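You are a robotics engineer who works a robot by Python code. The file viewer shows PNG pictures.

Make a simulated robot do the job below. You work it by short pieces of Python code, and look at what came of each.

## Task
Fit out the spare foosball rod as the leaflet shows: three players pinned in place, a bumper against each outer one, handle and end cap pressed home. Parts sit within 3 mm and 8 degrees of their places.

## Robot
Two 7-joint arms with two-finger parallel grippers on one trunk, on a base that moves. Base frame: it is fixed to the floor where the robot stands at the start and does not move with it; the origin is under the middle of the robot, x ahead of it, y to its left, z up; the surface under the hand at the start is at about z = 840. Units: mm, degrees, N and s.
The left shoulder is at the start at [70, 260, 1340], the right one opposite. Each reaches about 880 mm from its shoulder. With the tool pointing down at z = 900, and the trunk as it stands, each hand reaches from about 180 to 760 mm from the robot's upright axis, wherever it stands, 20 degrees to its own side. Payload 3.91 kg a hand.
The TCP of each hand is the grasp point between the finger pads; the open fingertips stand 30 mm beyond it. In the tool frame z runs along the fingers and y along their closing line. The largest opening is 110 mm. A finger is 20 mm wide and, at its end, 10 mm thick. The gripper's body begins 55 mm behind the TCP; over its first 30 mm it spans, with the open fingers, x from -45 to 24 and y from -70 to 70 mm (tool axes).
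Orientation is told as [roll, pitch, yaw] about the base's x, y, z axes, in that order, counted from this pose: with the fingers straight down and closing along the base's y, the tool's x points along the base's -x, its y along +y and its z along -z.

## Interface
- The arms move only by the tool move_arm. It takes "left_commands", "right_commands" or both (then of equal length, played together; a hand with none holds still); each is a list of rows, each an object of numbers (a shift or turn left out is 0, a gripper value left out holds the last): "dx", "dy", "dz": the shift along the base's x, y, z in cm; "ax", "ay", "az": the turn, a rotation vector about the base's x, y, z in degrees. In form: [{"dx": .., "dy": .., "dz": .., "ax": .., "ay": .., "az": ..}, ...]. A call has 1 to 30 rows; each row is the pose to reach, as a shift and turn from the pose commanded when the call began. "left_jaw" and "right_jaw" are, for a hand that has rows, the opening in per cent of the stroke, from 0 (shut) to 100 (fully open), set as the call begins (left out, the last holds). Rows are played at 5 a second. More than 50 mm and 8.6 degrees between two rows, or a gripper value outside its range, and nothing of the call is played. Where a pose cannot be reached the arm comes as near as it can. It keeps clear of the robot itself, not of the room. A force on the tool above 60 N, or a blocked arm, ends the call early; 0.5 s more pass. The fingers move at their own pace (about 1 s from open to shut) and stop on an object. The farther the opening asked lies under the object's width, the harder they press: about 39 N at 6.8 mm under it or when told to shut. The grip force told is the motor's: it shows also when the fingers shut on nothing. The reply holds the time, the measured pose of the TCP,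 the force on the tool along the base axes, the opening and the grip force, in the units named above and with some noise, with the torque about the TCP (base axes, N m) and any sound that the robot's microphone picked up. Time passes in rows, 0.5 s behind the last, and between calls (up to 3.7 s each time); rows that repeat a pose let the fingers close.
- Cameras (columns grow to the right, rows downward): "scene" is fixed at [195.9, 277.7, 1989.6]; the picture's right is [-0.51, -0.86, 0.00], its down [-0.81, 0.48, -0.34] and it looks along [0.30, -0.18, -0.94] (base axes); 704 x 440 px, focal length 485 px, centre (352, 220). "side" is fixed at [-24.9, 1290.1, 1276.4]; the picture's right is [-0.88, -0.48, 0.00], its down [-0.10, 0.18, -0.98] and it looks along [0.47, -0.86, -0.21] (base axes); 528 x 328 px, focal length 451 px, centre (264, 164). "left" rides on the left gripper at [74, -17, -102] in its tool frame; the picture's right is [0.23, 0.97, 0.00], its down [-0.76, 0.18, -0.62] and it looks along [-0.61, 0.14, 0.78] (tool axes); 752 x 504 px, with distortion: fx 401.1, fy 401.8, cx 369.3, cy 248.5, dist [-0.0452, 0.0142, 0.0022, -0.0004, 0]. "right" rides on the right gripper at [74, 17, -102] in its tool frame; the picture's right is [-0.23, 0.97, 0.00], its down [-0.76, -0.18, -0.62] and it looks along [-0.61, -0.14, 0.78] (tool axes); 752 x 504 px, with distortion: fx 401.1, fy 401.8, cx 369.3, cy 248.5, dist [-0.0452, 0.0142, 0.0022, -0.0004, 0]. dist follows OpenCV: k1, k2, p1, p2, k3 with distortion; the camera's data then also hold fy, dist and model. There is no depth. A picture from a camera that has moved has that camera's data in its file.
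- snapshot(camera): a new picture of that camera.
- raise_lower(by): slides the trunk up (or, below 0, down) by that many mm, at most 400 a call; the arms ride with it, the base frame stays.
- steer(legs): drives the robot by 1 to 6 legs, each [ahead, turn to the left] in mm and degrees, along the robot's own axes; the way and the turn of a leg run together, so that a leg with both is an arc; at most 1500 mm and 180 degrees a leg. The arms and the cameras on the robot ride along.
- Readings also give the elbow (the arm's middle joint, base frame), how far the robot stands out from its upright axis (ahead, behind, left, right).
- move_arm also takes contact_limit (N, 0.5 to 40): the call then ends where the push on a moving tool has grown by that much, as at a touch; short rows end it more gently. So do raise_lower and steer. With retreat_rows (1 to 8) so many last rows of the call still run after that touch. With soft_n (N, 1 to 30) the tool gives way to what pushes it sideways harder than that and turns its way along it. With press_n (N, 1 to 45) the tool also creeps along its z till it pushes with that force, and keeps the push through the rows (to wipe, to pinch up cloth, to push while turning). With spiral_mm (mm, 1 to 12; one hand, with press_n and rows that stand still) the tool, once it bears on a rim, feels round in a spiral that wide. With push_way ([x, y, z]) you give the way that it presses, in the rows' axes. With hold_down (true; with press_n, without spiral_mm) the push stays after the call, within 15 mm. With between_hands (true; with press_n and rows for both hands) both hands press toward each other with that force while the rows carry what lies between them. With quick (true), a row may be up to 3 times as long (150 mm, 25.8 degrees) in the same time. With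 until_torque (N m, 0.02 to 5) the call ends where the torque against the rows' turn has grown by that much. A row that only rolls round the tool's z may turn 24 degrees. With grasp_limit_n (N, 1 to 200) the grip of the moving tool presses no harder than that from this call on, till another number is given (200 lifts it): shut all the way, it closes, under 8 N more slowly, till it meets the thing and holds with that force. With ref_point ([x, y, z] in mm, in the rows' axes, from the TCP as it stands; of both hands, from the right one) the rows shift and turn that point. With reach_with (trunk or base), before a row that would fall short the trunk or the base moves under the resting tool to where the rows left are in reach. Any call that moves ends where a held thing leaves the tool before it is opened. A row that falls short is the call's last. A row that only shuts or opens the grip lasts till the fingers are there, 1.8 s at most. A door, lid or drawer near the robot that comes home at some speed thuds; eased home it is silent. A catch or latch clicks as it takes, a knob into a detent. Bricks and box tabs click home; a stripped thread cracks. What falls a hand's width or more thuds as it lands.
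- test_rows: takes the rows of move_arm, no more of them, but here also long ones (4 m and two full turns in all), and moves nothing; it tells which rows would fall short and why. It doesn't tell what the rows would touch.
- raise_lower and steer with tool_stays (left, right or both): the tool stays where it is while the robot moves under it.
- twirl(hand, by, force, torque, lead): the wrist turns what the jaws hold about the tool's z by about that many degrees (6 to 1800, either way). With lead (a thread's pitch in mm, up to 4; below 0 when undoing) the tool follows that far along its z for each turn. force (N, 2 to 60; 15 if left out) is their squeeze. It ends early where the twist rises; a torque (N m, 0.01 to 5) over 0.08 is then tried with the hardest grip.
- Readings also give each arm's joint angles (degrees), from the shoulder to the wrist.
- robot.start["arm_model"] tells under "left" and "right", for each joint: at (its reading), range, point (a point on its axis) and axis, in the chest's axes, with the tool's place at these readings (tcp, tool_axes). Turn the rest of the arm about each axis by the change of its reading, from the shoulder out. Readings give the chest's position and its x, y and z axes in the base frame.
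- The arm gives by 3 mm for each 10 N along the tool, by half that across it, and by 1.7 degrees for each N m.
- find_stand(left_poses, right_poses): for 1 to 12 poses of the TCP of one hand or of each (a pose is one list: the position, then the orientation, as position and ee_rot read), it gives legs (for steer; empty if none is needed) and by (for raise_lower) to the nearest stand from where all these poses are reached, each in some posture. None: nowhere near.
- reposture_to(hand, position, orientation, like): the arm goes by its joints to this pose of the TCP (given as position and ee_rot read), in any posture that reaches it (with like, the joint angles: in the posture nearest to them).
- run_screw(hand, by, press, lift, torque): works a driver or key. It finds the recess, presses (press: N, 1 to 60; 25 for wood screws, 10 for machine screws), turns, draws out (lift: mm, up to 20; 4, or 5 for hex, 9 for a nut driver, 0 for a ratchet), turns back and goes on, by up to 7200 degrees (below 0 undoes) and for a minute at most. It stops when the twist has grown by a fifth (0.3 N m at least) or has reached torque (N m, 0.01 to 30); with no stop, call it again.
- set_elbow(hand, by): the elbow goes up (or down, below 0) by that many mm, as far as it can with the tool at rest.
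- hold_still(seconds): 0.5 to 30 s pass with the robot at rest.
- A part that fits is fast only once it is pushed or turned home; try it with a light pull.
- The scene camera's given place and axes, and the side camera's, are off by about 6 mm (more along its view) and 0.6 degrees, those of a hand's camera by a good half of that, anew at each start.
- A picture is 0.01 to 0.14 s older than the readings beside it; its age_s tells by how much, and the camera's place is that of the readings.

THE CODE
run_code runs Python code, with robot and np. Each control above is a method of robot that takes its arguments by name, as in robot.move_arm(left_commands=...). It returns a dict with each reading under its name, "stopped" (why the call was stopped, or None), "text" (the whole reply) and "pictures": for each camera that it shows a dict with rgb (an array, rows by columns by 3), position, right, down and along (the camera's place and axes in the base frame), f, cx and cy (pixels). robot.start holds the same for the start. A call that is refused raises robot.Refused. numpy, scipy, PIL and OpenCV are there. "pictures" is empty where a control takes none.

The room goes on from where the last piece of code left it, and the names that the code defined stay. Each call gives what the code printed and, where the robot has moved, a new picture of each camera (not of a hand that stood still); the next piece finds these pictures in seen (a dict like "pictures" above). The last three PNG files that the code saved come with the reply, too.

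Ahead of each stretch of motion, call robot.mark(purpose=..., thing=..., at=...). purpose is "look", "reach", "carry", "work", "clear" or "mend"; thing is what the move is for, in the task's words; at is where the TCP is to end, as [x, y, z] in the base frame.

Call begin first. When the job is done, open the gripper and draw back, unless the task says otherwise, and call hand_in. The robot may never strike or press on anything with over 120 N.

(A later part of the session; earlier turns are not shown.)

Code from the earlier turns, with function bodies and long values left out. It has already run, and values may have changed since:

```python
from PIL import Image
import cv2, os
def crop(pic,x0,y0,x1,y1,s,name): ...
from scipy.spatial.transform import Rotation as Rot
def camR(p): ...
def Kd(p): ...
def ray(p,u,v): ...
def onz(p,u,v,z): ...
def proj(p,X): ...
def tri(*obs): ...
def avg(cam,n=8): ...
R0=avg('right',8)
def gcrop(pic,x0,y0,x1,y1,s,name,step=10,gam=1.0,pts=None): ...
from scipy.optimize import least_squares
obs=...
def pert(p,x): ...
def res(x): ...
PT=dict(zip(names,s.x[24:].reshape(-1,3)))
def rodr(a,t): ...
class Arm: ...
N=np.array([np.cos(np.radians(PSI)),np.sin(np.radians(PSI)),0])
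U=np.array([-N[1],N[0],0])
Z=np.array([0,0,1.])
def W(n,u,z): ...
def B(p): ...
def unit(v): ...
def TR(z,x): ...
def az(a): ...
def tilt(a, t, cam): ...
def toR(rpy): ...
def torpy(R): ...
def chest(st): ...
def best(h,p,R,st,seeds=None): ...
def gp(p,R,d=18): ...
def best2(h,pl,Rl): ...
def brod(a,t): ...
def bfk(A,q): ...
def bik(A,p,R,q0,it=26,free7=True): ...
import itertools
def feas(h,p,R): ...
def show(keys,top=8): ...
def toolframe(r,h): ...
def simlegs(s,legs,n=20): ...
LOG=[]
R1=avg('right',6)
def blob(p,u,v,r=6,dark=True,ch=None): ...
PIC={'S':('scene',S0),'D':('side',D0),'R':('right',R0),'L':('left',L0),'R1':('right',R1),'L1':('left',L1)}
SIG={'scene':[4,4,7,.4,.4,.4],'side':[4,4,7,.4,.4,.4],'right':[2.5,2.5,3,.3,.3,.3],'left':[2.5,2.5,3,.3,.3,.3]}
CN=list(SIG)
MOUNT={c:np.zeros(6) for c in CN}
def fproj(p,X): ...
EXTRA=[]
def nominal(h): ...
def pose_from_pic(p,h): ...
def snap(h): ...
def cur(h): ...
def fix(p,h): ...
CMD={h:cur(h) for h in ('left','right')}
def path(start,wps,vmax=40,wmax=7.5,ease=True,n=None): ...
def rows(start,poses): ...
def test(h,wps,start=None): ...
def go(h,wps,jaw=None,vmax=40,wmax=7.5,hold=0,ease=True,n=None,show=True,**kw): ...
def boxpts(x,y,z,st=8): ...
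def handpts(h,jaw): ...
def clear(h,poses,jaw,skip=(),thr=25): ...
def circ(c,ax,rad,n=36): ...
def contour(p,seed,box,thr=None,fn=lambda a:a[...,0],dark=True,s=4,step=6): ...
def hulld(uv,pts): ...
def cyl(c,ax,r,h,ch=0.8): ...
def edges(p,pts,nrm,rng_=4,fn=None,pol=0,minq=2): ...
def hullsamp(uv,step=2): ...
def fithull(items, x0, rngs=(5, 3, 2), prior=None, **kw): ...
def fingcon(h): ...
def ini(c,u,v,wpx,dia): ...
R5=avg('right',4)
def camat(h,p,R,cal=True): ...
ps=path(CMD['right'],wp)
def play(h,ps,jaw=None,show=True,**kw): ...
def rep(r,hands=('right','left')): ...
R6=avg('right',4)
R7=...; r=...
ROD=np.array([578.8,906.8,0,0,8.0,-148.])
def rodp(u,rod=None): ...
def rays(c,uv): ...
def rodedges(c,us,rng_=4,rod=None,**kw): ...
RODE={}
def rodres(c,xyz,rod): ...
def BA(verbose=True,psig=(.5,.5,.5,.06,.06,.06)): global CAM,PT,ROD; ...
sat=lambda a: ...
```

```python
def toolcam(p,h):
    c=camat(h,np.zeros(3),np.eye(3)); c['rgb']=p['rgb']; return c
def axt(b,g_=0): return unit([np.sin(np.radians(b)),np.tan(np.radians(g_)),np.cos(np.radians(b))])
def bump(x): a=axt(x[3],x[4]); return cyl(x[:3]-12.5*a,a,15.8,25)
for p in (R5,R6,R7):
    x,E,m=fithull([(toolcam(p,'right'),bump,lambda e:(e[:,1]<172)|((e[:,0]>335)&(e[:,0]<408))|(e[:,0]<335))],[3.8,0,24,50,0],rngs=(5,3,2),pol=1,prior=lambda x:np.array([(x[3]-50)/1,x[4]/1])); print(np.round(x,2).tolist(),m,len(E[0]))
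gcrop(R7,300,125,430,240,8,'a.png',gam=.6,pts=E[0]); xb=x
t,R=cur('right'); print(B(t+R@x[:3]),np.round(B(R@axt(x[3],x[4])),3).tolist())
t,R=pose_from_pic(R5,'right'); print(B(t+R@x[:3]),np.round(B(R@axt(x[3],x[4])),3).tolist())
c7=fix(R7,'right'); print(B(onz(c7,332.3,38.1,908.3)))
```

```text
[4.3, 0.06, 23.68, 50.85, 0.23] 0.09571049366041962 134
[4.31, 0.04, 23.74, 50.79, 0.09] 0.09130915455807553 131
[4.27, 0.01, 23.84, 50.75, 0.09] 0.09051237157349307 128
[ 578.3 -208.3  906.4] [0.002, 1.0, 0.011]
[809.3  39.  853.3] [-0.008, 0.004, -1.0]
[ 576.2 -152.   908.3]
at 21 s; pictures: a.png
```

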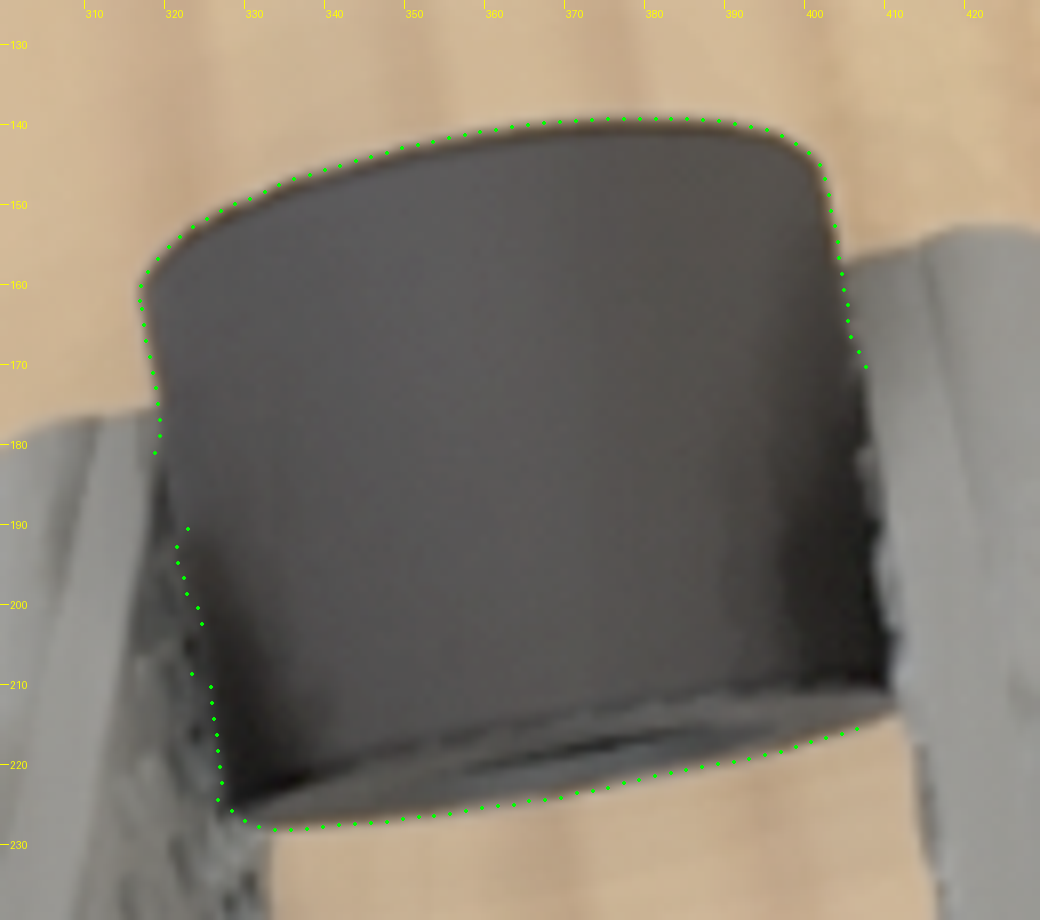

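```python
p0,Rc0=CMD['right']
robot.mark(purpose='work',thing='first bumper onto the rod',at=(p0+W(-2.1,85,1.9)).tolist())
r=go('right',[(p0+W(-2.1,38,1.9),Rc0)],vmax=20)
R8=avg('right',3)
r=go('right',[(p0+W(-2.1,85,1.9),Rc0)],vmax=8,ease=False,hold=3,contact_limit=15)
R9=avg('right',3)
gcrop(R8,290,40,450,240,5,'a.png',gam=.7); gcrop(R9,280,40,450,310,4,'b.png',gam=.7)
```

```text
t 21.8 stopped: None
  right nuz [ 576.3 -189.5  926.5] F [-0.4 -0.3  0.2] T [0.01, -0.01, -0.04] open 30.8 grip 38.7 q [72, 57, -132, 55, -27, 59, -168]
  cam-pose [ 575.7 -188.   925.3] err [-1.2  0.1 -0.5] [-0.25, 0.11, -0.15]
t 24.4 stopped: None
  right nuz [ 575.4 -142.7  924.7] Fm [-1.9 -1.8 -3.3] T [-0.05, 0.05, 0.03] open 30.8 grip 38.9 q [74, 59, -128, 67, -28, 49, -164]
  cam-pose [ 576.4 -140.6  924.9] err [-0.5  0.6 -0.9] [-0.3, 0.06, -0.01]
at 24 s; pictures: scene, right, side, a.png, b.png
```

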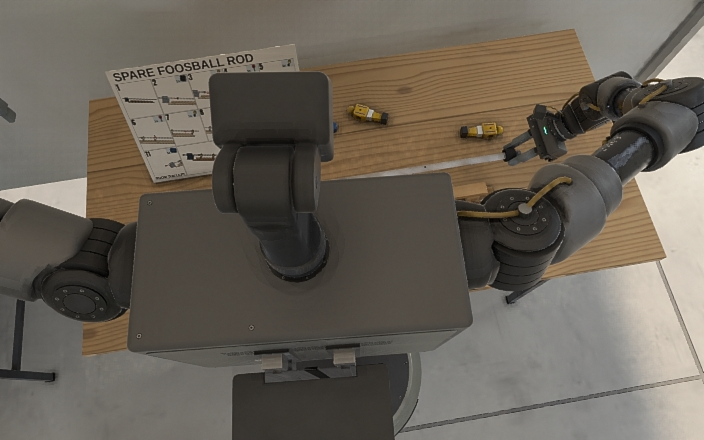

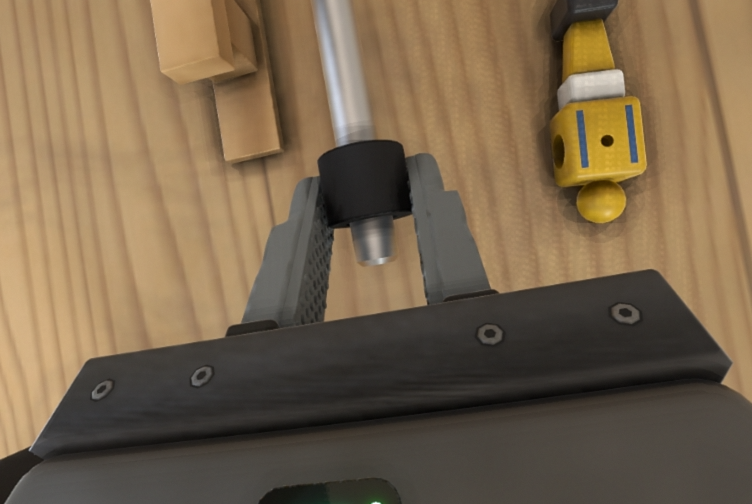

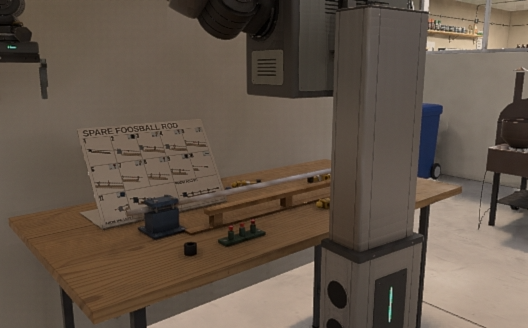

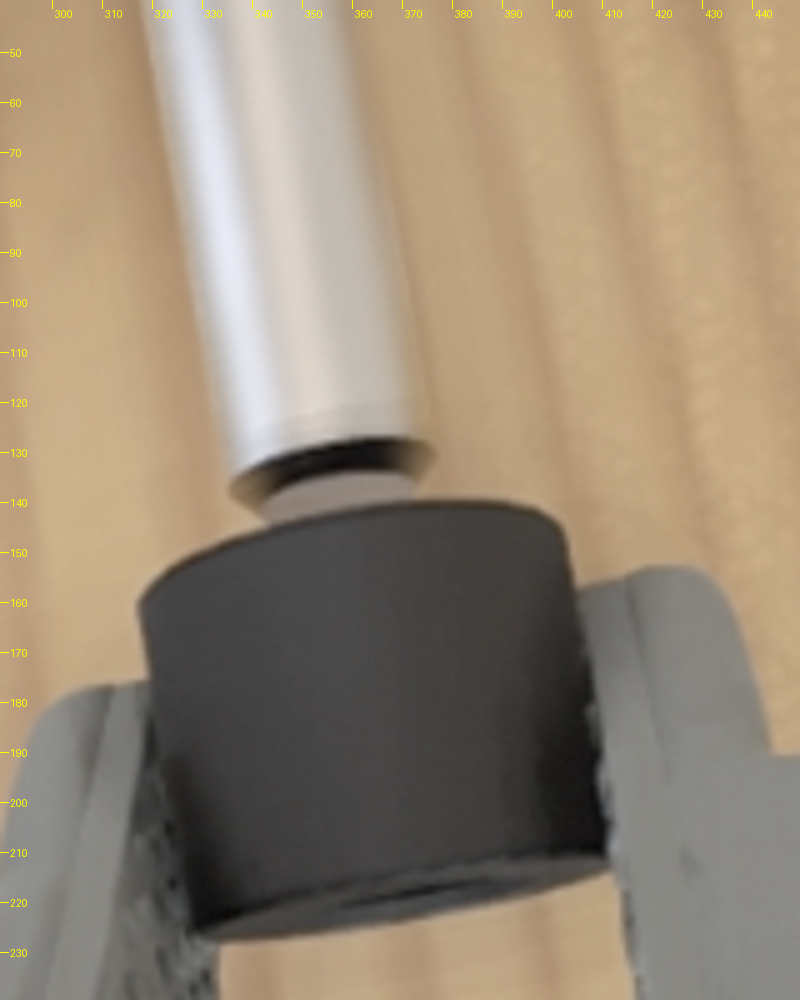

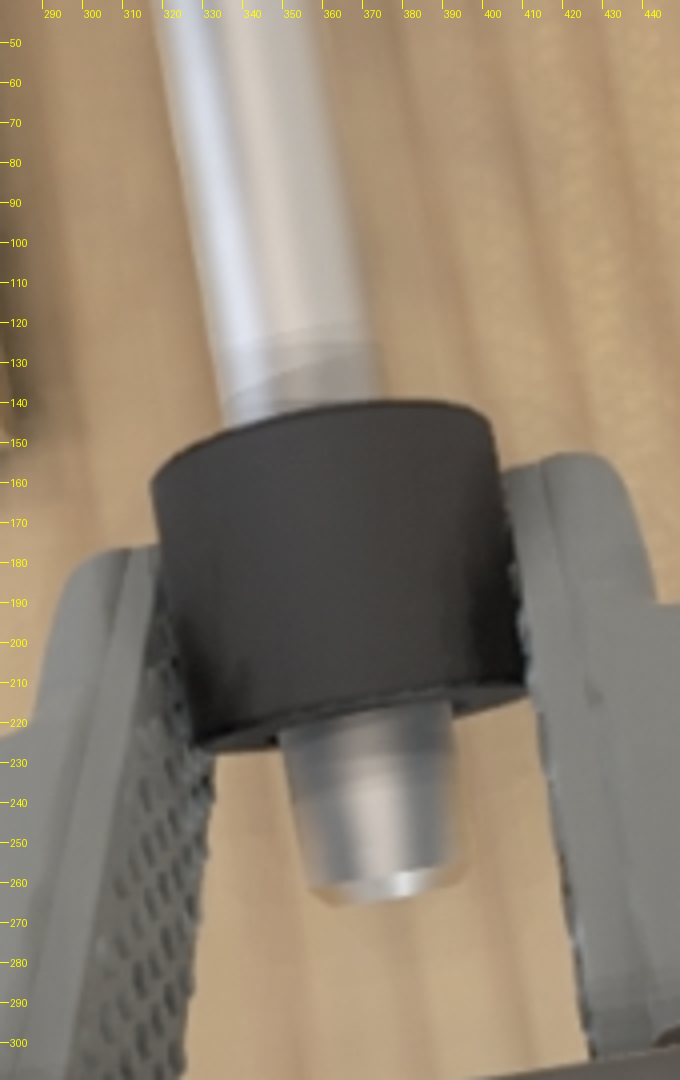

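```python
PIC['R9']=('right',R9); obs['pC']['R9']=blob(R9,607,141,9)
gcrop(R6,325,0,425,150,7,'a.png',gam=.9); gcrop(R9,535,0,665,230,5,'b.png',gam=.9)
c6=fix(R6,'right'); c9=fix(R9,'right')
print(B(tri((c6,*obs['pC']['R6']),(c9,*obs['pC']['R9']))[0]))
p1,Rc1=CMD['right']; 
def along(p,du): return p+du*unit(rodp(1)-rodp(0))
test('right',[(along(p1,d),Rc1) for d in range(60,661,60)])
clear('right',[(along(p1,d),Rc1) for d in range(60,661,20)],31,thr=35)
```

```text
[ 682.2 -114.9  862.5]
every row is in reach
near: {('finger', 'rod'): (6.6, 0), ('finger', 'rail'): (28.7, 1), ('body', 'rod'): (23.1, 29)} of 31
at 24 s; pictures: scene, side, a.png, b.png
```

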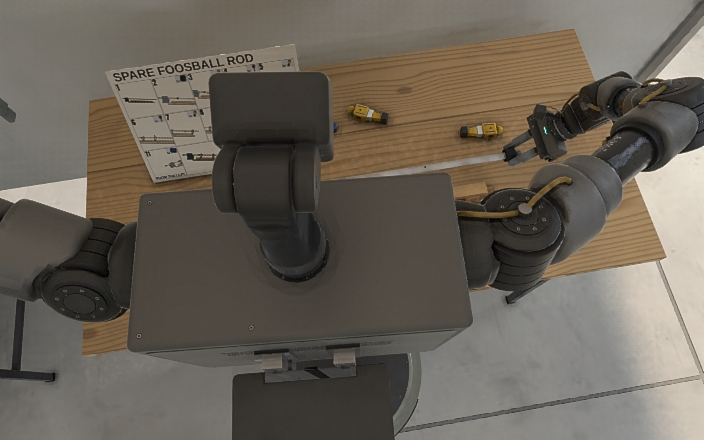

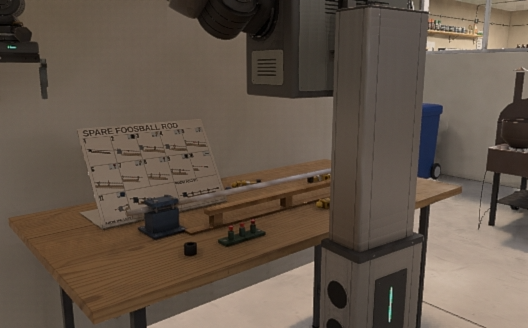

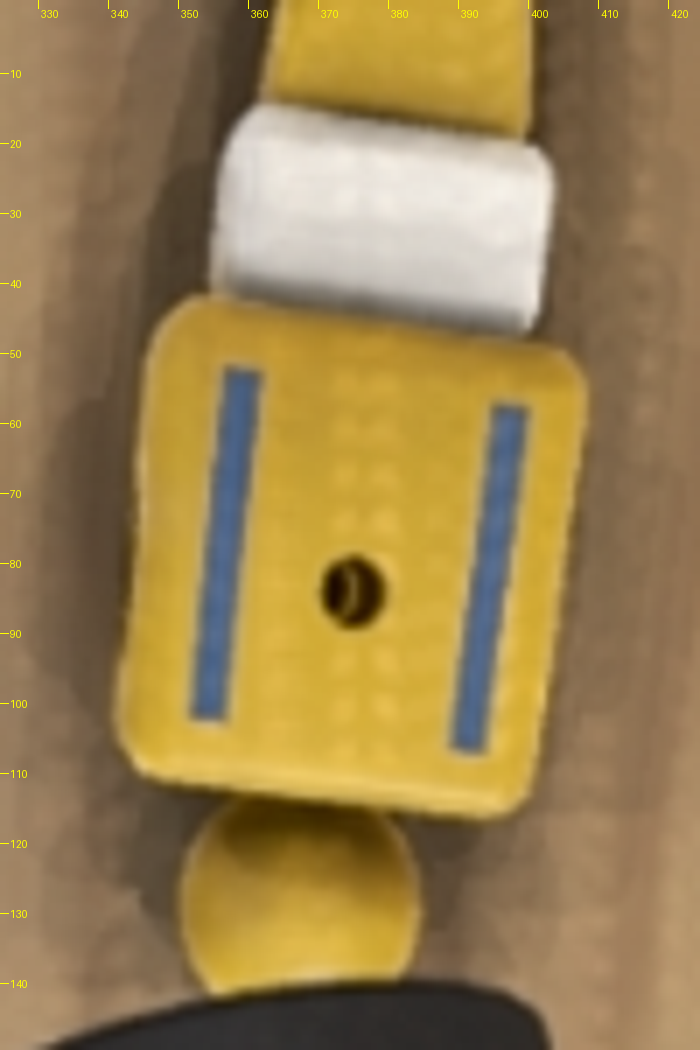

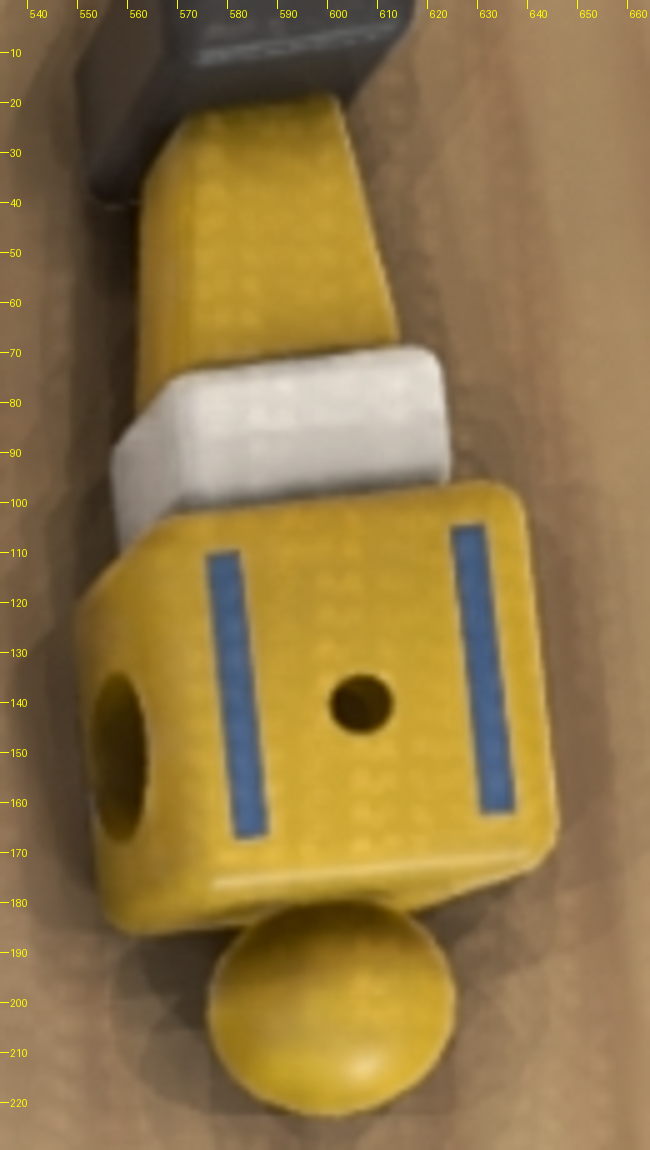

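```python
def rbox(a,b,c,r=2.5):
    d=np.array([[np.cos(t)*np.cos(s),np.sin(t)*np.cos(s),np.sin(s)] for t in np.linspace(0,np.pi/2,4) for s in np.linspace(0,np.pi/2,4)])
    out=[]
    for i,j,k in itertools.product((0,1),repeat=3):
        sg=np.array([2*i-1,2*j-1,2*k-1]); out.append(np.array([a[i],b[j],c[k]])-sg*r+d*sg*r)
    return np.concatenate(out)
def PR(yaw): a=az(yaw); return np.array([a,np.cross(Z,a),Z]).T
# player C: stripes' corners and hole give pose; outline gives size
feat6=np.array([[356.7,52],[361.9,52.6],[356.7,102.3],[351.6,102],[394.6,57],[400,57.5],[393.8,107.2],[388.7,106.7]])
feat9=np.array([[575.7,110.3],[582.3,109.7],[588.3,166.5],[581.5,167.2],[624.5,104.7],[631.5,104.3],[637.7,161.8],[630.7,162.3]])
for zt in (863,866):
  for c,f_,hp in ((c6,feat6,obs['pC']['R6']),(c9,feat9,obs['pC']['R9'])):
    h=onz(c,*hp,zt); P=np.array([onz(c,*uv,zt) for uv in f_]); d=(P[[2,3,6,7]]-P[[1,0,5,4]]).mean(0); yaw=np.degrees(np.arctan2(d@U,d@N))
    print(zt,B(h),round(yaw,2),np.round((P-h)@PR(yaw),1)[:,:2].tolist())
zt=866
for c,hp,pts in ((c6,obs['pC']['R6'],dict(tR=[(408.3,58),(401,110)],tTop=[(375,45.5)],tBot=[(370,113.5)],beltR=[(403.6,27),(401.5,44)],beltEnd=[(380,16.8)])),(c9,obs['pC']['R9'],dict(tR=[(639.5,105),(646,163)],tTop=[(600,99)],tBot=[(605,173.5)],beltR=[(622.5,76),(624.5,93)],beltEnd=[(595,71.3)],footEnd=[(590,10)]))):
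    h=onz(c,*hp,zt)
    for k,v in pts.items(): print(k,[np.round((onz(c,*uv,zt-(1.5 if k[0]=='t' else 3.5 if k[0]=='b' else -4))-h)@PR(-91),1).tolist() for uv in v])
```

```text
863 [ 682.5 -115.4  863. ] -95.19 [[-14.9, -11.7], [-15.0, -8.9], [10.6, -9.0], [10.7, -11.9], [-15.0, 9.0], [-15.1, 11.9], [10.9, 12.1], [10.9, 9.2]]
863 [ 681.7 -114.5  863. ] -95.29 [[-15.1, -11.9], [-15.1, -9.0], [10.9, -9.0], [10.9, -12.0], [-15.2, 9.1], [-15.0, 12.1], [11.0, 12.1], [10.9, 9.2]]
866 [ 682.1 -115.3  866. ] -95.19 [[-14.7, -11.5], [-14.8, -8.8], [10.4, -8.9], [10.6, -11.7], [-14.8, 8.9], [-14.9, 11.8], [10.7, 11.9], [10.8, 9.0]]
866 [ 680.4 -115.   866. ] -95.29 [[-14.9, -11.7], [-14.8, -8.9], [10.7, -8.9], [10.7, -11.8], [-14.9, 9.0], [-14.8, 11.9], [10.8, 11.9], [10.7, 9.0]]
tR [[-14.0, 17.6, -1.5], [13.0, 15.5, -1.5]]
tTop [[-19.3, -0.7, -1.5]]
tBot [[15.5, -1.9, -1.5]]
beltR [[-29.2, 14.3, -3.5], [-20.9, 13.8, -3.5]]
beltEnd [[-33.3, 1.5, -3.5]]
tR [[-13.3, 17.0, -1.5], [12.6, 15.2, -1.5]]
tTop [[-19.1, 1.1, -1.5]]
tBot [[14.1, -2.6, -1.5]]
beltR [[-28.1, 13.4, -3.5], [-20.3, 12.8, -3.5]]
beltEnd [[-32.6, 2.2, -3.5]]
footEnd [[-57.3, 1.6, 4.0]]
at 24 s; pictures: none, as the robot has not moved
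```

```python
def bcen(): t,R=cur('right'); return t+R@xb[:3]
u_now=B(CMD['right'][0]+Rc1@xb[:3])[1]
p2=along(p1+W(-.5,0,-1.1),240-u_now)
robot.mark(purpose='carry',thing='first bumper along the rod',at=along(p2,257).tolist())
r=go('right',[(along(p1+W(-.5,0,-1.1),15),Rc1),(p2,Rc1)],vmax=22,hold=2)
R10=avg('right',4); print(B(bcen()))
```

```text
t 28.3 stopped: None
  right nuz [576.2 219.6 922.8] Fm [-0.8 -0.3 -0.2] T [-0.04, 0.01, 0.01] open 30.7 grip 38.9 q [67, 38, -116, 104, -22, -1, -132]
  cam-pose [578.2 221.4 924.4] err [0.8 0.  0.2] [-0.13, 0.07, -0.1]
[578.2 240.  908.8]
at 28 s; pictures: scene, right, side
```

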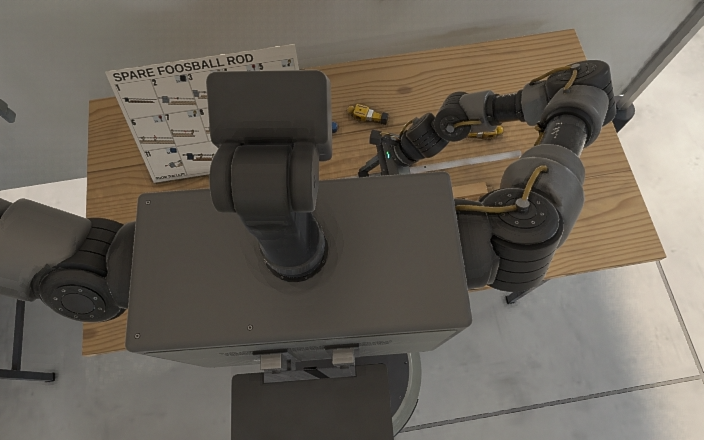

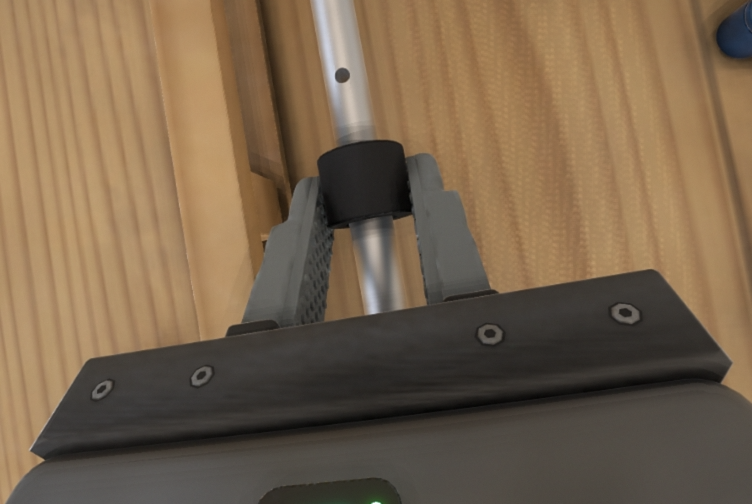

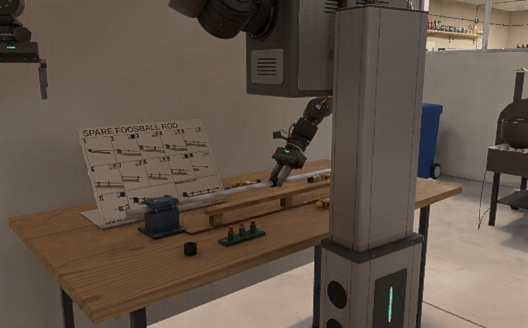

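```python
PIC['R10']=('right',R10); obs['h2']['R10']=blob(R10,342,75,11)
c=fix(R10,'right'); print('h2',B(onz(c,*obs['h2']['R10'],916.3)))
p3=along(p2+W(-.3,0,0),255.5)
robot.mark(purpose='carry',thing='first bumper along the rod',at=p3.tolist())
r=go('right',[(p3,Rc1)],vmax=22,hold=2)
R11=avg('right',4); print(B(bcen()))
gcrop(R11,300,120,450,320,5,'a.png',gam=.8)
Image.fromarray(R11['rgb']).crop((500,0,752,280)).rotate(90,expand=True).resize((280*4,252*4),Image.LANCZOS).save('b.png')
```

```text
h2 [577.9 279.  916.3]
t 31.2 stopped: None
  right nuz [576.1 476.4 923.2] Fm [ 3.5 -1.6  0.3] T [-0.02, -0.04, -0.1] open 30.7 grip 39.4 q [63, 3, -110, 89, -27, -14, -115]
  cam-pose [577.1 478.5 924.1] err [-0.6  1.6  0.2] [-0.22, 0.08, -0.24]
[577.1 497.  908.5]
at 31 s; pictures: scene, right, side, a.png, b.png
```

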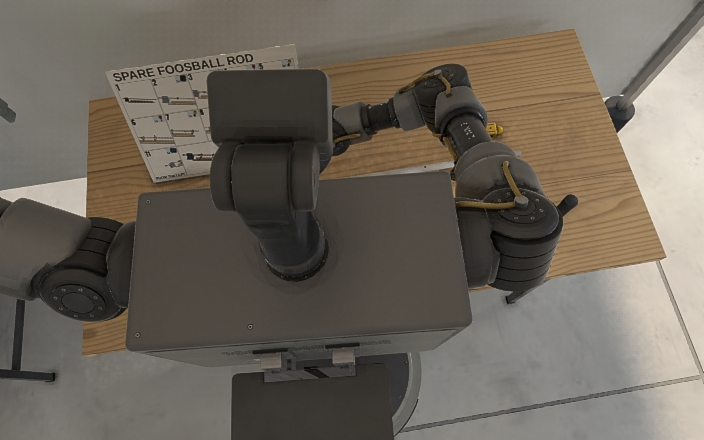

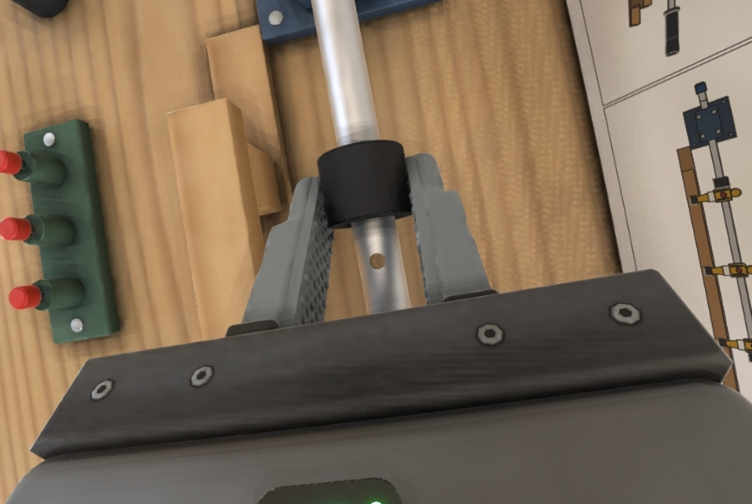

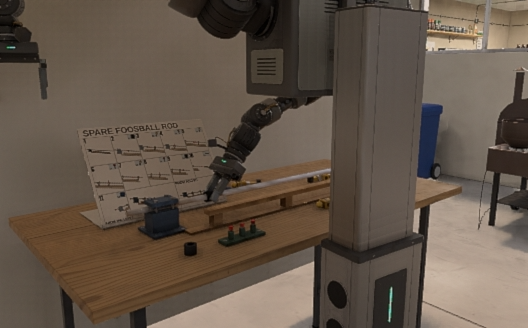

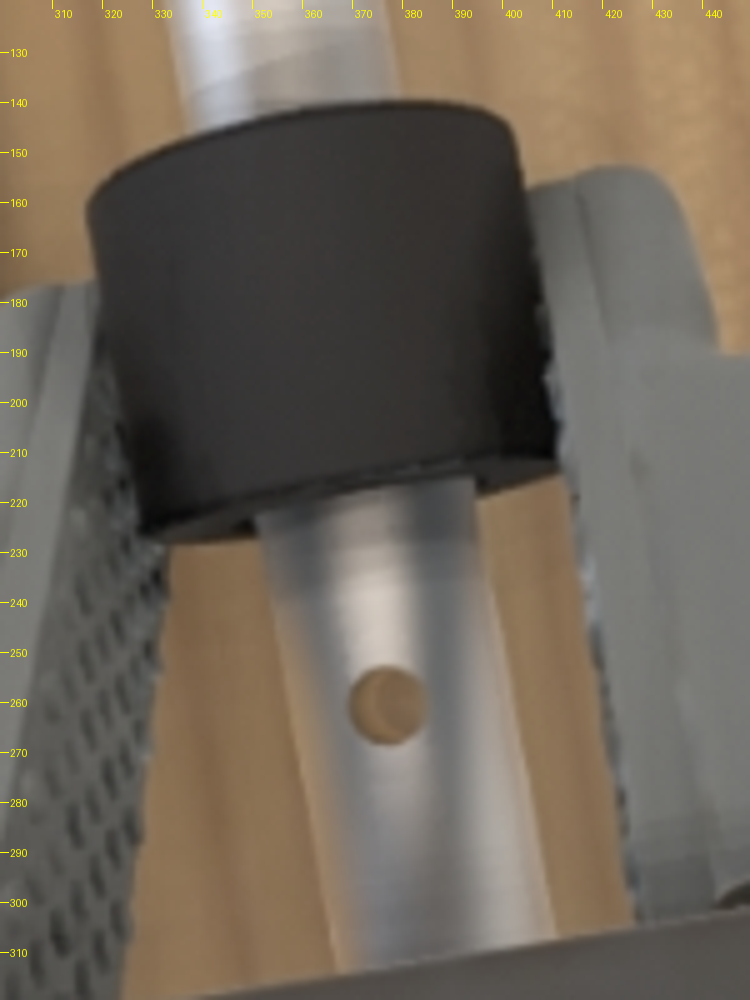

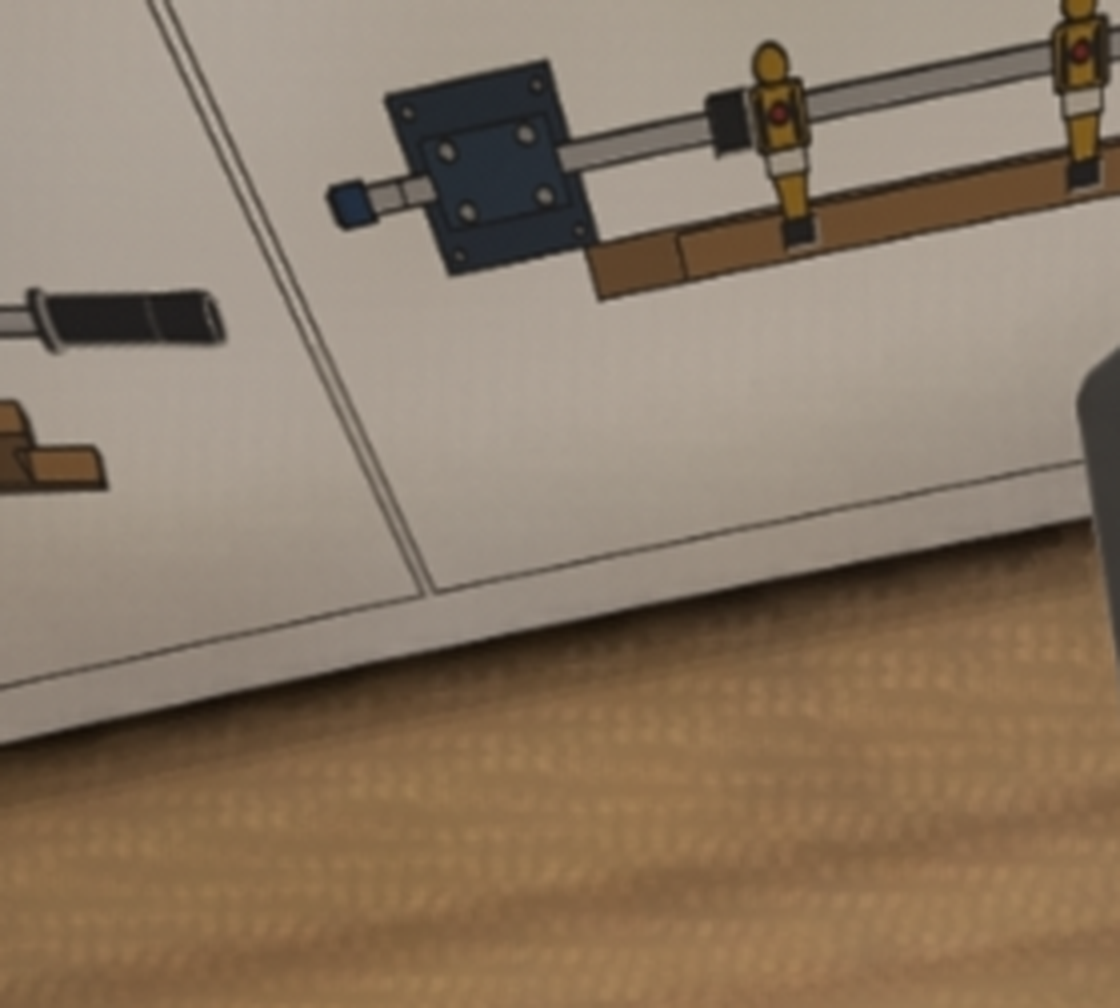

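```python
PIC['R11']=('right',R11); obs['h1']['R11']=(377,260.6)
obs['sc1']['R11']=blob(R11,49.5,139.5,9,dark=False); obs['sc2']['R11']=blob(R11,76.5,326,9,dark=False)
obs['railLn']['R11']=(166.5,113,1); obs['railLf']['R11']=(226,98,1)
c=fix(R11,'right'); h=B(onz(c,377,260.6,916.3)); 
x,E,m=fithull([(toolcam(R11,'right'),bump,lambda e:(e[:,1]<172)|((e[:,0]>335)&(e[:,0]<348))|((e[:,0]>398)&(e[:,0]<408))|(e[:,0]<335))],xb,rngs=(3,2),pol=1,prior=lambda x:np.array([(x[3]-50.5)/1,x[4]/1])); print(np.round(x,2).tolist())
t,R=pose_from_pic(R11,'right'); print('hole',h,'bumper',B(t+R@x[:3]))
RODE['R10']=rodedges(fix(R10,'right'),np.r_[258:305:3.],2); RODE['R11']=rodedges(c,np.r_[515:560:3.],2)
BA(verbose=['h1','h2','h3','tip','pC','sc1','sc2','pin1','pin2','pin3','railLn','railLf','pA'])
cA=CAM['R']; fA=np.array([[493.5,103.5],[516,111],[483.3,124],[505.7,131]]); 
gcrop(R0,420,70,540,145,10,'a.png'); gcrop(R1,360,195,460,250,12,'b.png'); gcrop(R11,0,110,130,350,5,'c.png')
```

```text
[4.46, 0.04, 23.27, 50.88, -0.01]
hole [577.5 469.9 916.3] bumper [577.2 496.8 909.1]
{'scene': [-7.43, -0.47, 5.75, 0.2, 0.66, -0.18], 'side': [0.79, 0.64, -7.06, 0.29, -0.31, -0.21], 'right': [0.39, -0.53, -3.24, 0.28, -0.16, -0.03], 'left': [-0.59, 1.05, 0.12, 0.11, -0.15, 0.12]} cost 43.2
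ROD [577.49, 908.5, 2.71, -1.13, 7.83, -151.27]
pose corr {'R2': [-0.65, -0.4, -0.24, -0.03, 0.05, -0.01]}
pin1 [386.9 556.9 880.1] {'S': [-0.3, 0.2], 'D': [-0.0, 0.4], 'L': [-0.2, 0.0]}
pin2 [387.1 520.3 879.7] {'S': [-0.1, -0.2], 'D': [0.1, -0.0], 'L': [0.0, -0.1]}
pin3 [387.  484.6 880.5] {'S': [-0.3, -0.1], 'D': [-0.0, 0.2], 'L': [-0.1, -0.1]}
sc1 [387.5 575.9 849.9] {'S': [0.1, 0.2], 'D': [-0.0, -0.2], 'L': [0.1, 0.1], 'R11': [0.0, 0.1]}
sc2 [387.5 463.6 849.8] {'S': [0.0, -0.2], 'D': [0.0, -0.6], 'L': [0.1, -0.1], 'R11': [0.0, -0.0]}
railLn [495.5 548.9 895.7] {'S': [0.1, -0.1], 'D': [1.0, 0.1], 'L': [0.2, 0.3], 'R11': [-0.1, 0.1]}
railLf [523.3 549.1 894.5] {'S': [-0.4, -0.3], 'L': [0.0, -0.1], 'R11': [-0.1, 0.2]}
pA [432.5 147.7 863.2] {'S': [-0.0, -0.2], 'R': [0.0, -0.1]}
h3 [577.7  88.2 916. ] {'S': [0.0, -0.3], 'R': [-0.1, 0.1], 'R1': [0.0, -0.2]}
pC [ 681.9 -115.4  865.9] {'S': [-0.3, -0.1], 'R': [0.3, 0.7], 'R1': [-0.2, 0.2], 'R2': [-0.3, -0.2], 'R6': [-0.1, -0.0], 'R9': [0.2, 0.1]}
h1 [577.7 469.4 915.7] {'S': [0.1, 0.3], 'R': [-0.1, -0.0], 'R11': [0.5, -0.1]}
h2 [578.  279.2 915.8] {'S': [0.1, -0.0], 'R1': [0.3, 0.1], 'R10': [0.2, 0.1]}
tip [ 577.  -151.3  908.7] {'R7': [0.1, -0.1], 'R6': [0.4, 0.6]}
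at 31 s; pictures: a.png, b.png, c.png
```

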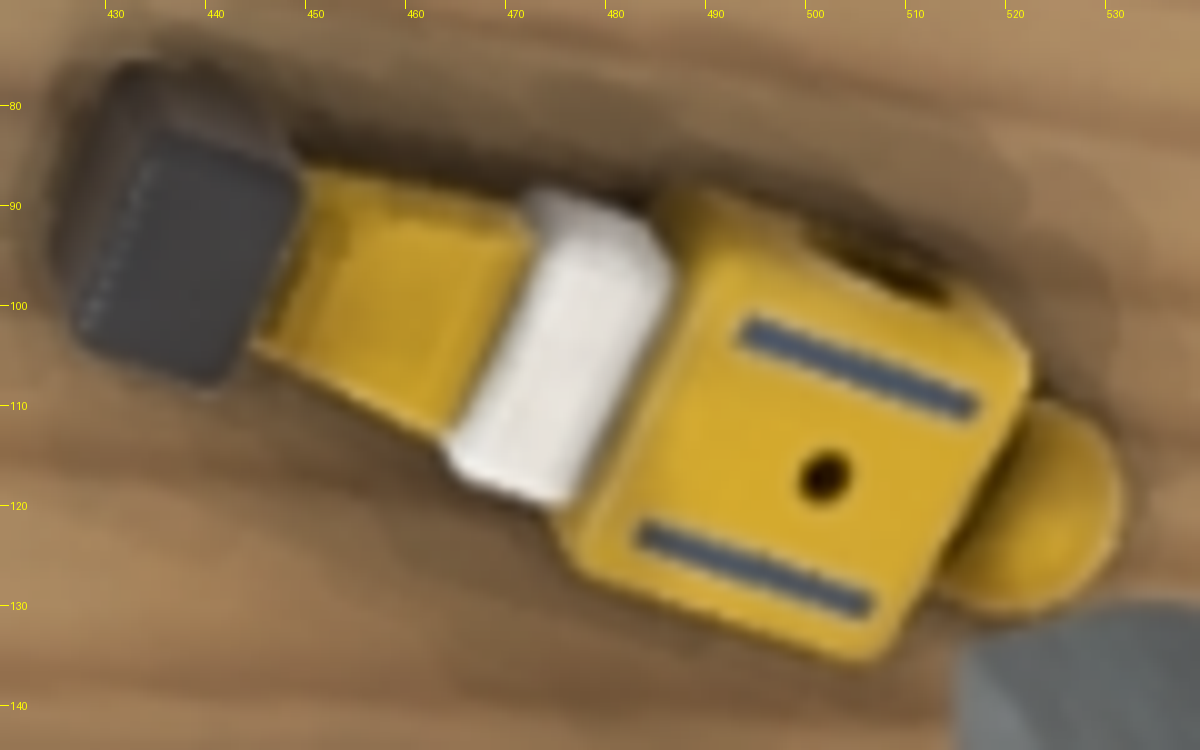

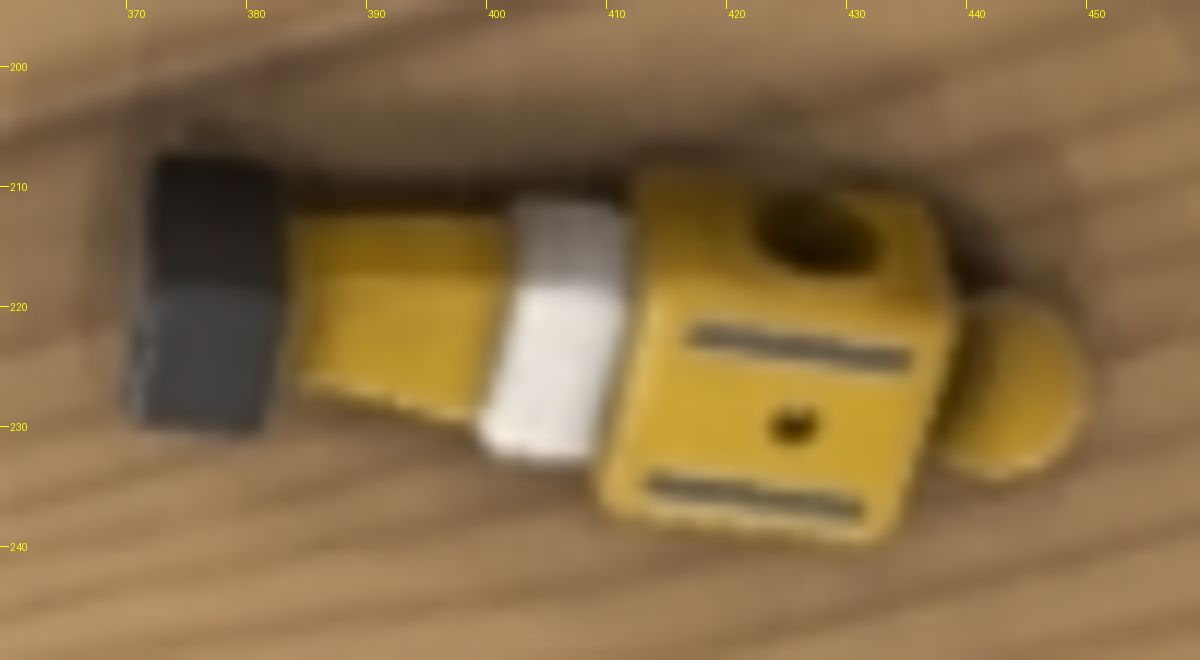

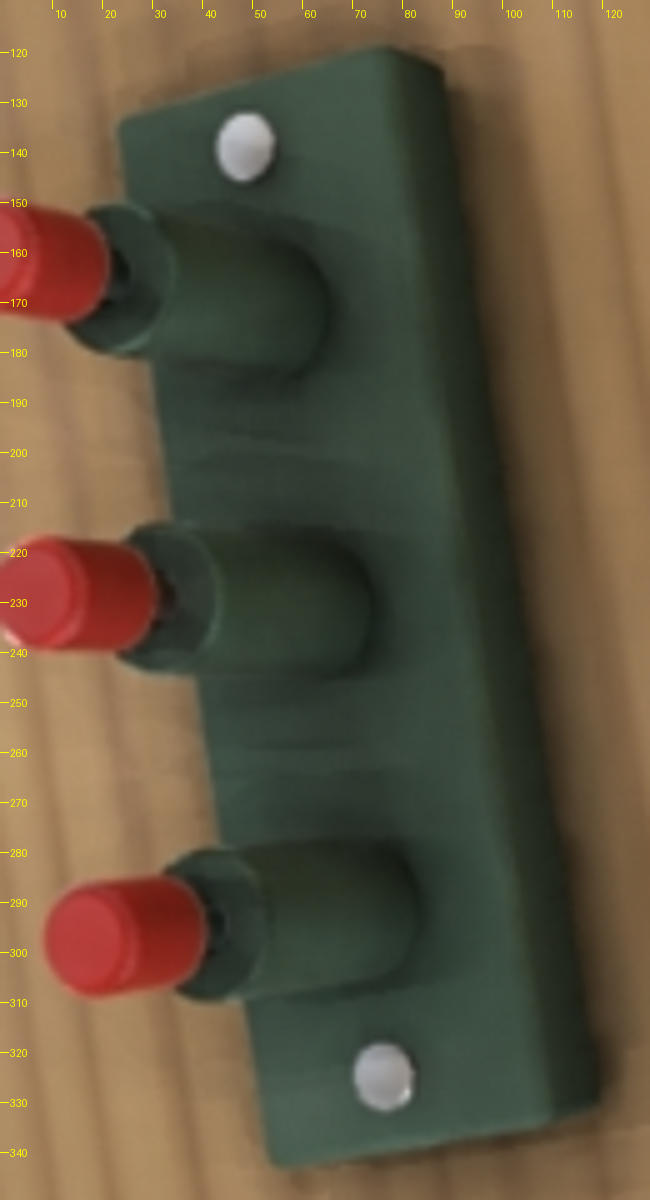

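```python
ST=dict(a0=-15.0,a1=10.9,b0=9.0,b1=12.0,top=12.0,hr=2.65)
def patt():
    P=[];Nn=[]
    for s in (1,-1):
        for a in np.arange(ST['a0']+1.5,ST['a1']-1,1.5):
            P+=[(a,s*ST['b0']),(a,s*ST['b1'])]; Nn+=[(0,-s),(0,s)]
        for k in range(3):
            b=s*(ST['b0']+ST['b1'])/2+(k-1)*.4; P+=[(ST['a0'],b),(ST['a1'],b)]; Nn+=[(-1,0),(1,0)]
    for t in np.linspace(0,2*np.pi,20,endpoint=False): P.append((ST['hr']*np.cos(t),ST['hr']*np.sin(t))); Nn.append((np.cos(t),np.sin(t)))
    P=np.array(P);Nn=np.array(Nn,float); return np.c_[P,np.full(len(P),ST['top'])],np.c_[Nn,np.zeros(len(P))]
def fitplayer(cams_,p,R,sig=(20,20,20,.5,.5,10),rngs=(5,3,1.5),keep=None):
    P,Nn=patt(); x=np.zeros(6)
    def pose(x): return p+R@x[:3],R@Rot.from_rotvec(x[3:],degrees=True).as_matrix()
    for rg in rngs:
        D=[]; pp,RR=pose(x)
        for c in cams_:
            uv=fproj(c,P@RR.T+pp); tg=fproj(c,(P+.1*np.cross([0,0,1],Nn))@RR.T+pp)-uv; nn=np.c_[-tg[:,1],tg[:,0]]; nn/=np.linalg.norm(nn,axis=1)[:,None]
            nn*=np.sign(((fproj(c,(P+.1*Nn)@RR.T+pp)-uv)*nn).sum(1))[:,None]
            e,ok=edges(c,uv,nn,rg,fn=lambda a:a[...,0],pol=1,minq=6)
            if keep is not None: ok&=keep(e)
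            D.append((c,e,nn,ok))
        def f(x):
            pp,RR=pose(x); return np.concatenate([((fproj(c,P@RR.T+pp)-e)*nn).sum(1)[ok] for c,e,nn,ok in D]+[x/sig])
        s=least_squares(f,x,loss='soft_l1',f_scale=.5); x=s.x
    pp,RR=pose(x); return pp,RR,np.concatenate([e[ok] for c,e,nn,ok in D[:1]]),round(float(np.median(np.abs(s.fun))),2)
def yawof(R): return np.degrees(np.arctan2(R[:,0]@U,R[:,0]@N))
PL={}
for k,cs_,hp,yw in (('A',[CAM['R']],obs['pA']['R'],75),('B',[CAM['R1']],obs['pB']['R1'],60),('C',[CAM['R6'],CAM['R9']],obs['pC']['R6'],-95.2)):
    p,R,e,m=fitplayer(cs_,onz(cs_[0],*hp,864.5)-12*Z,PR(yw),sig=(5,5,.1 if k!='C' else 5,.05,.05,10),rngs=(2,1.5,1)); PL[k]=(p,R); print(k,B(p),round(yawof(R),2),m,len(e))
def pgrip(p,R,a=-32.5,c=0.5,d=24,t=20):
    Rt=R@(PR(0).T@tilt(0,t,1)); return p+R@np.array([a,0,c])-d*Rt[:,2],Rt
gA=pgrip(*PL['A']); preA=(gA[0]+55*Z-10*gA[1][:,2],gA[1])
p4=along(p3+W(.5,0,0),1.3)
wp=[(p4+55*Z-15*U,Rc1),(W(470,200,990),preA[1]),preA]
clear('right',path((p4,Rc1),wp),50); test('right',wp+[gA])
print(fproj(camat('right',*preA),PL['A'][0]+12*Z))
```

```text
A [432.3 147.2 852.5] 80.79 0.14 96
B [797.3 210.2 852.5] 62.37 0.1 96
C [ 682.1 -115.4  853.5] -95.38 0.11 96
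near: {('finger', 'rod'): (17.3, 0)} of 14
every row is in reach
[360.2  99.5]
at 31 s; pictures: scene, side
```

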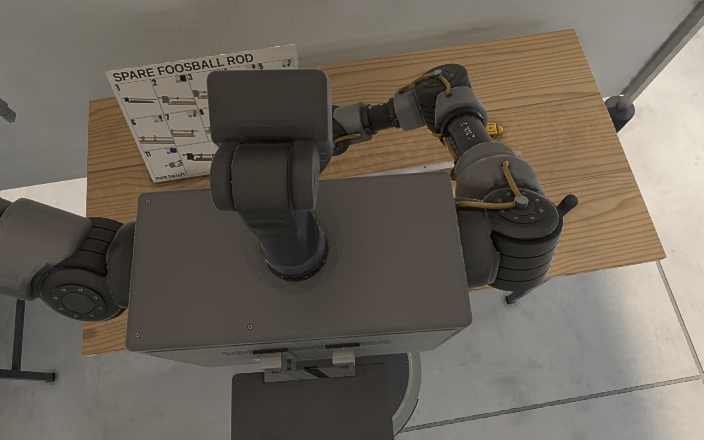

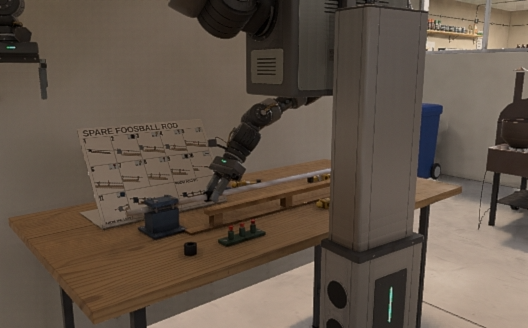

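```python
robot.mark(purpose='carry',thing='first bumper',at=p4.tolist())
r=go('right',[(p4,Rc1)],hold=0)
robot.mark(purpose='clear',thing='first bumper',at=wp[0][0].tolist())
r=go('right',[(p4,Rc1)],jaw=52,hold=1)
R12=avg('right',3)
robot.mark(purpose='reach',thing='first player',at=gA[0].tolist())
r=go('right',wp)
R13=avg('right',4); c13=fix(R13,'right')
c=fix(R12,'right'); x,E,m=fithull([(c,lambda x:cyl(W(x[0],x[1]-12.5,x[2]),U,15.8,25),None)],[577.3,498,908.5],rngs=(6,3,2),pol=1); print('bumper',x,'hole',B(onz(c,*blob(R12,377,264,12),916.3)))
gcrop(R12,300,120,450,320,4,'a.png',gam=.8,pts=np.r_[E[0],[blob(R12,377,264,12)]])
p,R,e,m=fitplayer([c13],*PL['A'],sig=(8,8,5,.05,.05,10),rngs=(7,4,2,1.5)); print(B(p),yawof(R),m,len(e))
gcrop(R13,290,20,450,260,4,'b.png',pts=e)
```

```text
t 32.5 stopped: None
  right nuz [578.4 476.4 924. ] F [-0.4  0.5  0.6] T [0.08, 0.02, 0.01] open 30.7 grip 39.1 q [63, 3, -110, 88, -27, -14, -115]
  cam-pose [577.7 477.5 924. ] err [-0.5 -0.7  0.1] [-0.24, 0.08, -0.04]
t 33.5 stopped: None
  right nuz [578.6 476.4 923.8] Fm [-0.2  0.5  0.3] T [-0.03, -0.0, 0.0] open 51.5 grip 0.1 q [63, 3, -110, 88, -27, -14, -115]
  cam-pose [577.9 477.4 923.8] err [-0.3 -0.8 -0.1] [-0.25, 0.1, -0.05]
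t 37.4 stopped: None
  right nuz [426.4 103.  939. ] F [-0.6  0.3 -0.5] T [0.0, 0.0, 0.02] open 51.5 grip 0.1 q [64, 57, -120, 132, -33, -34, -126]
  cam-pose [425.9 104.6 940. ] err [0.7 0.9 0. ] [-0.09, 0.19, 0.0]
bumper [578.3 497.7 910. ] hole [577.5 467.5 916.3]
[432.9 148.  853.2] 80.61989751777986 0.1 96
at 37 s; pictures: scene, right, side, a.png, b.png
```

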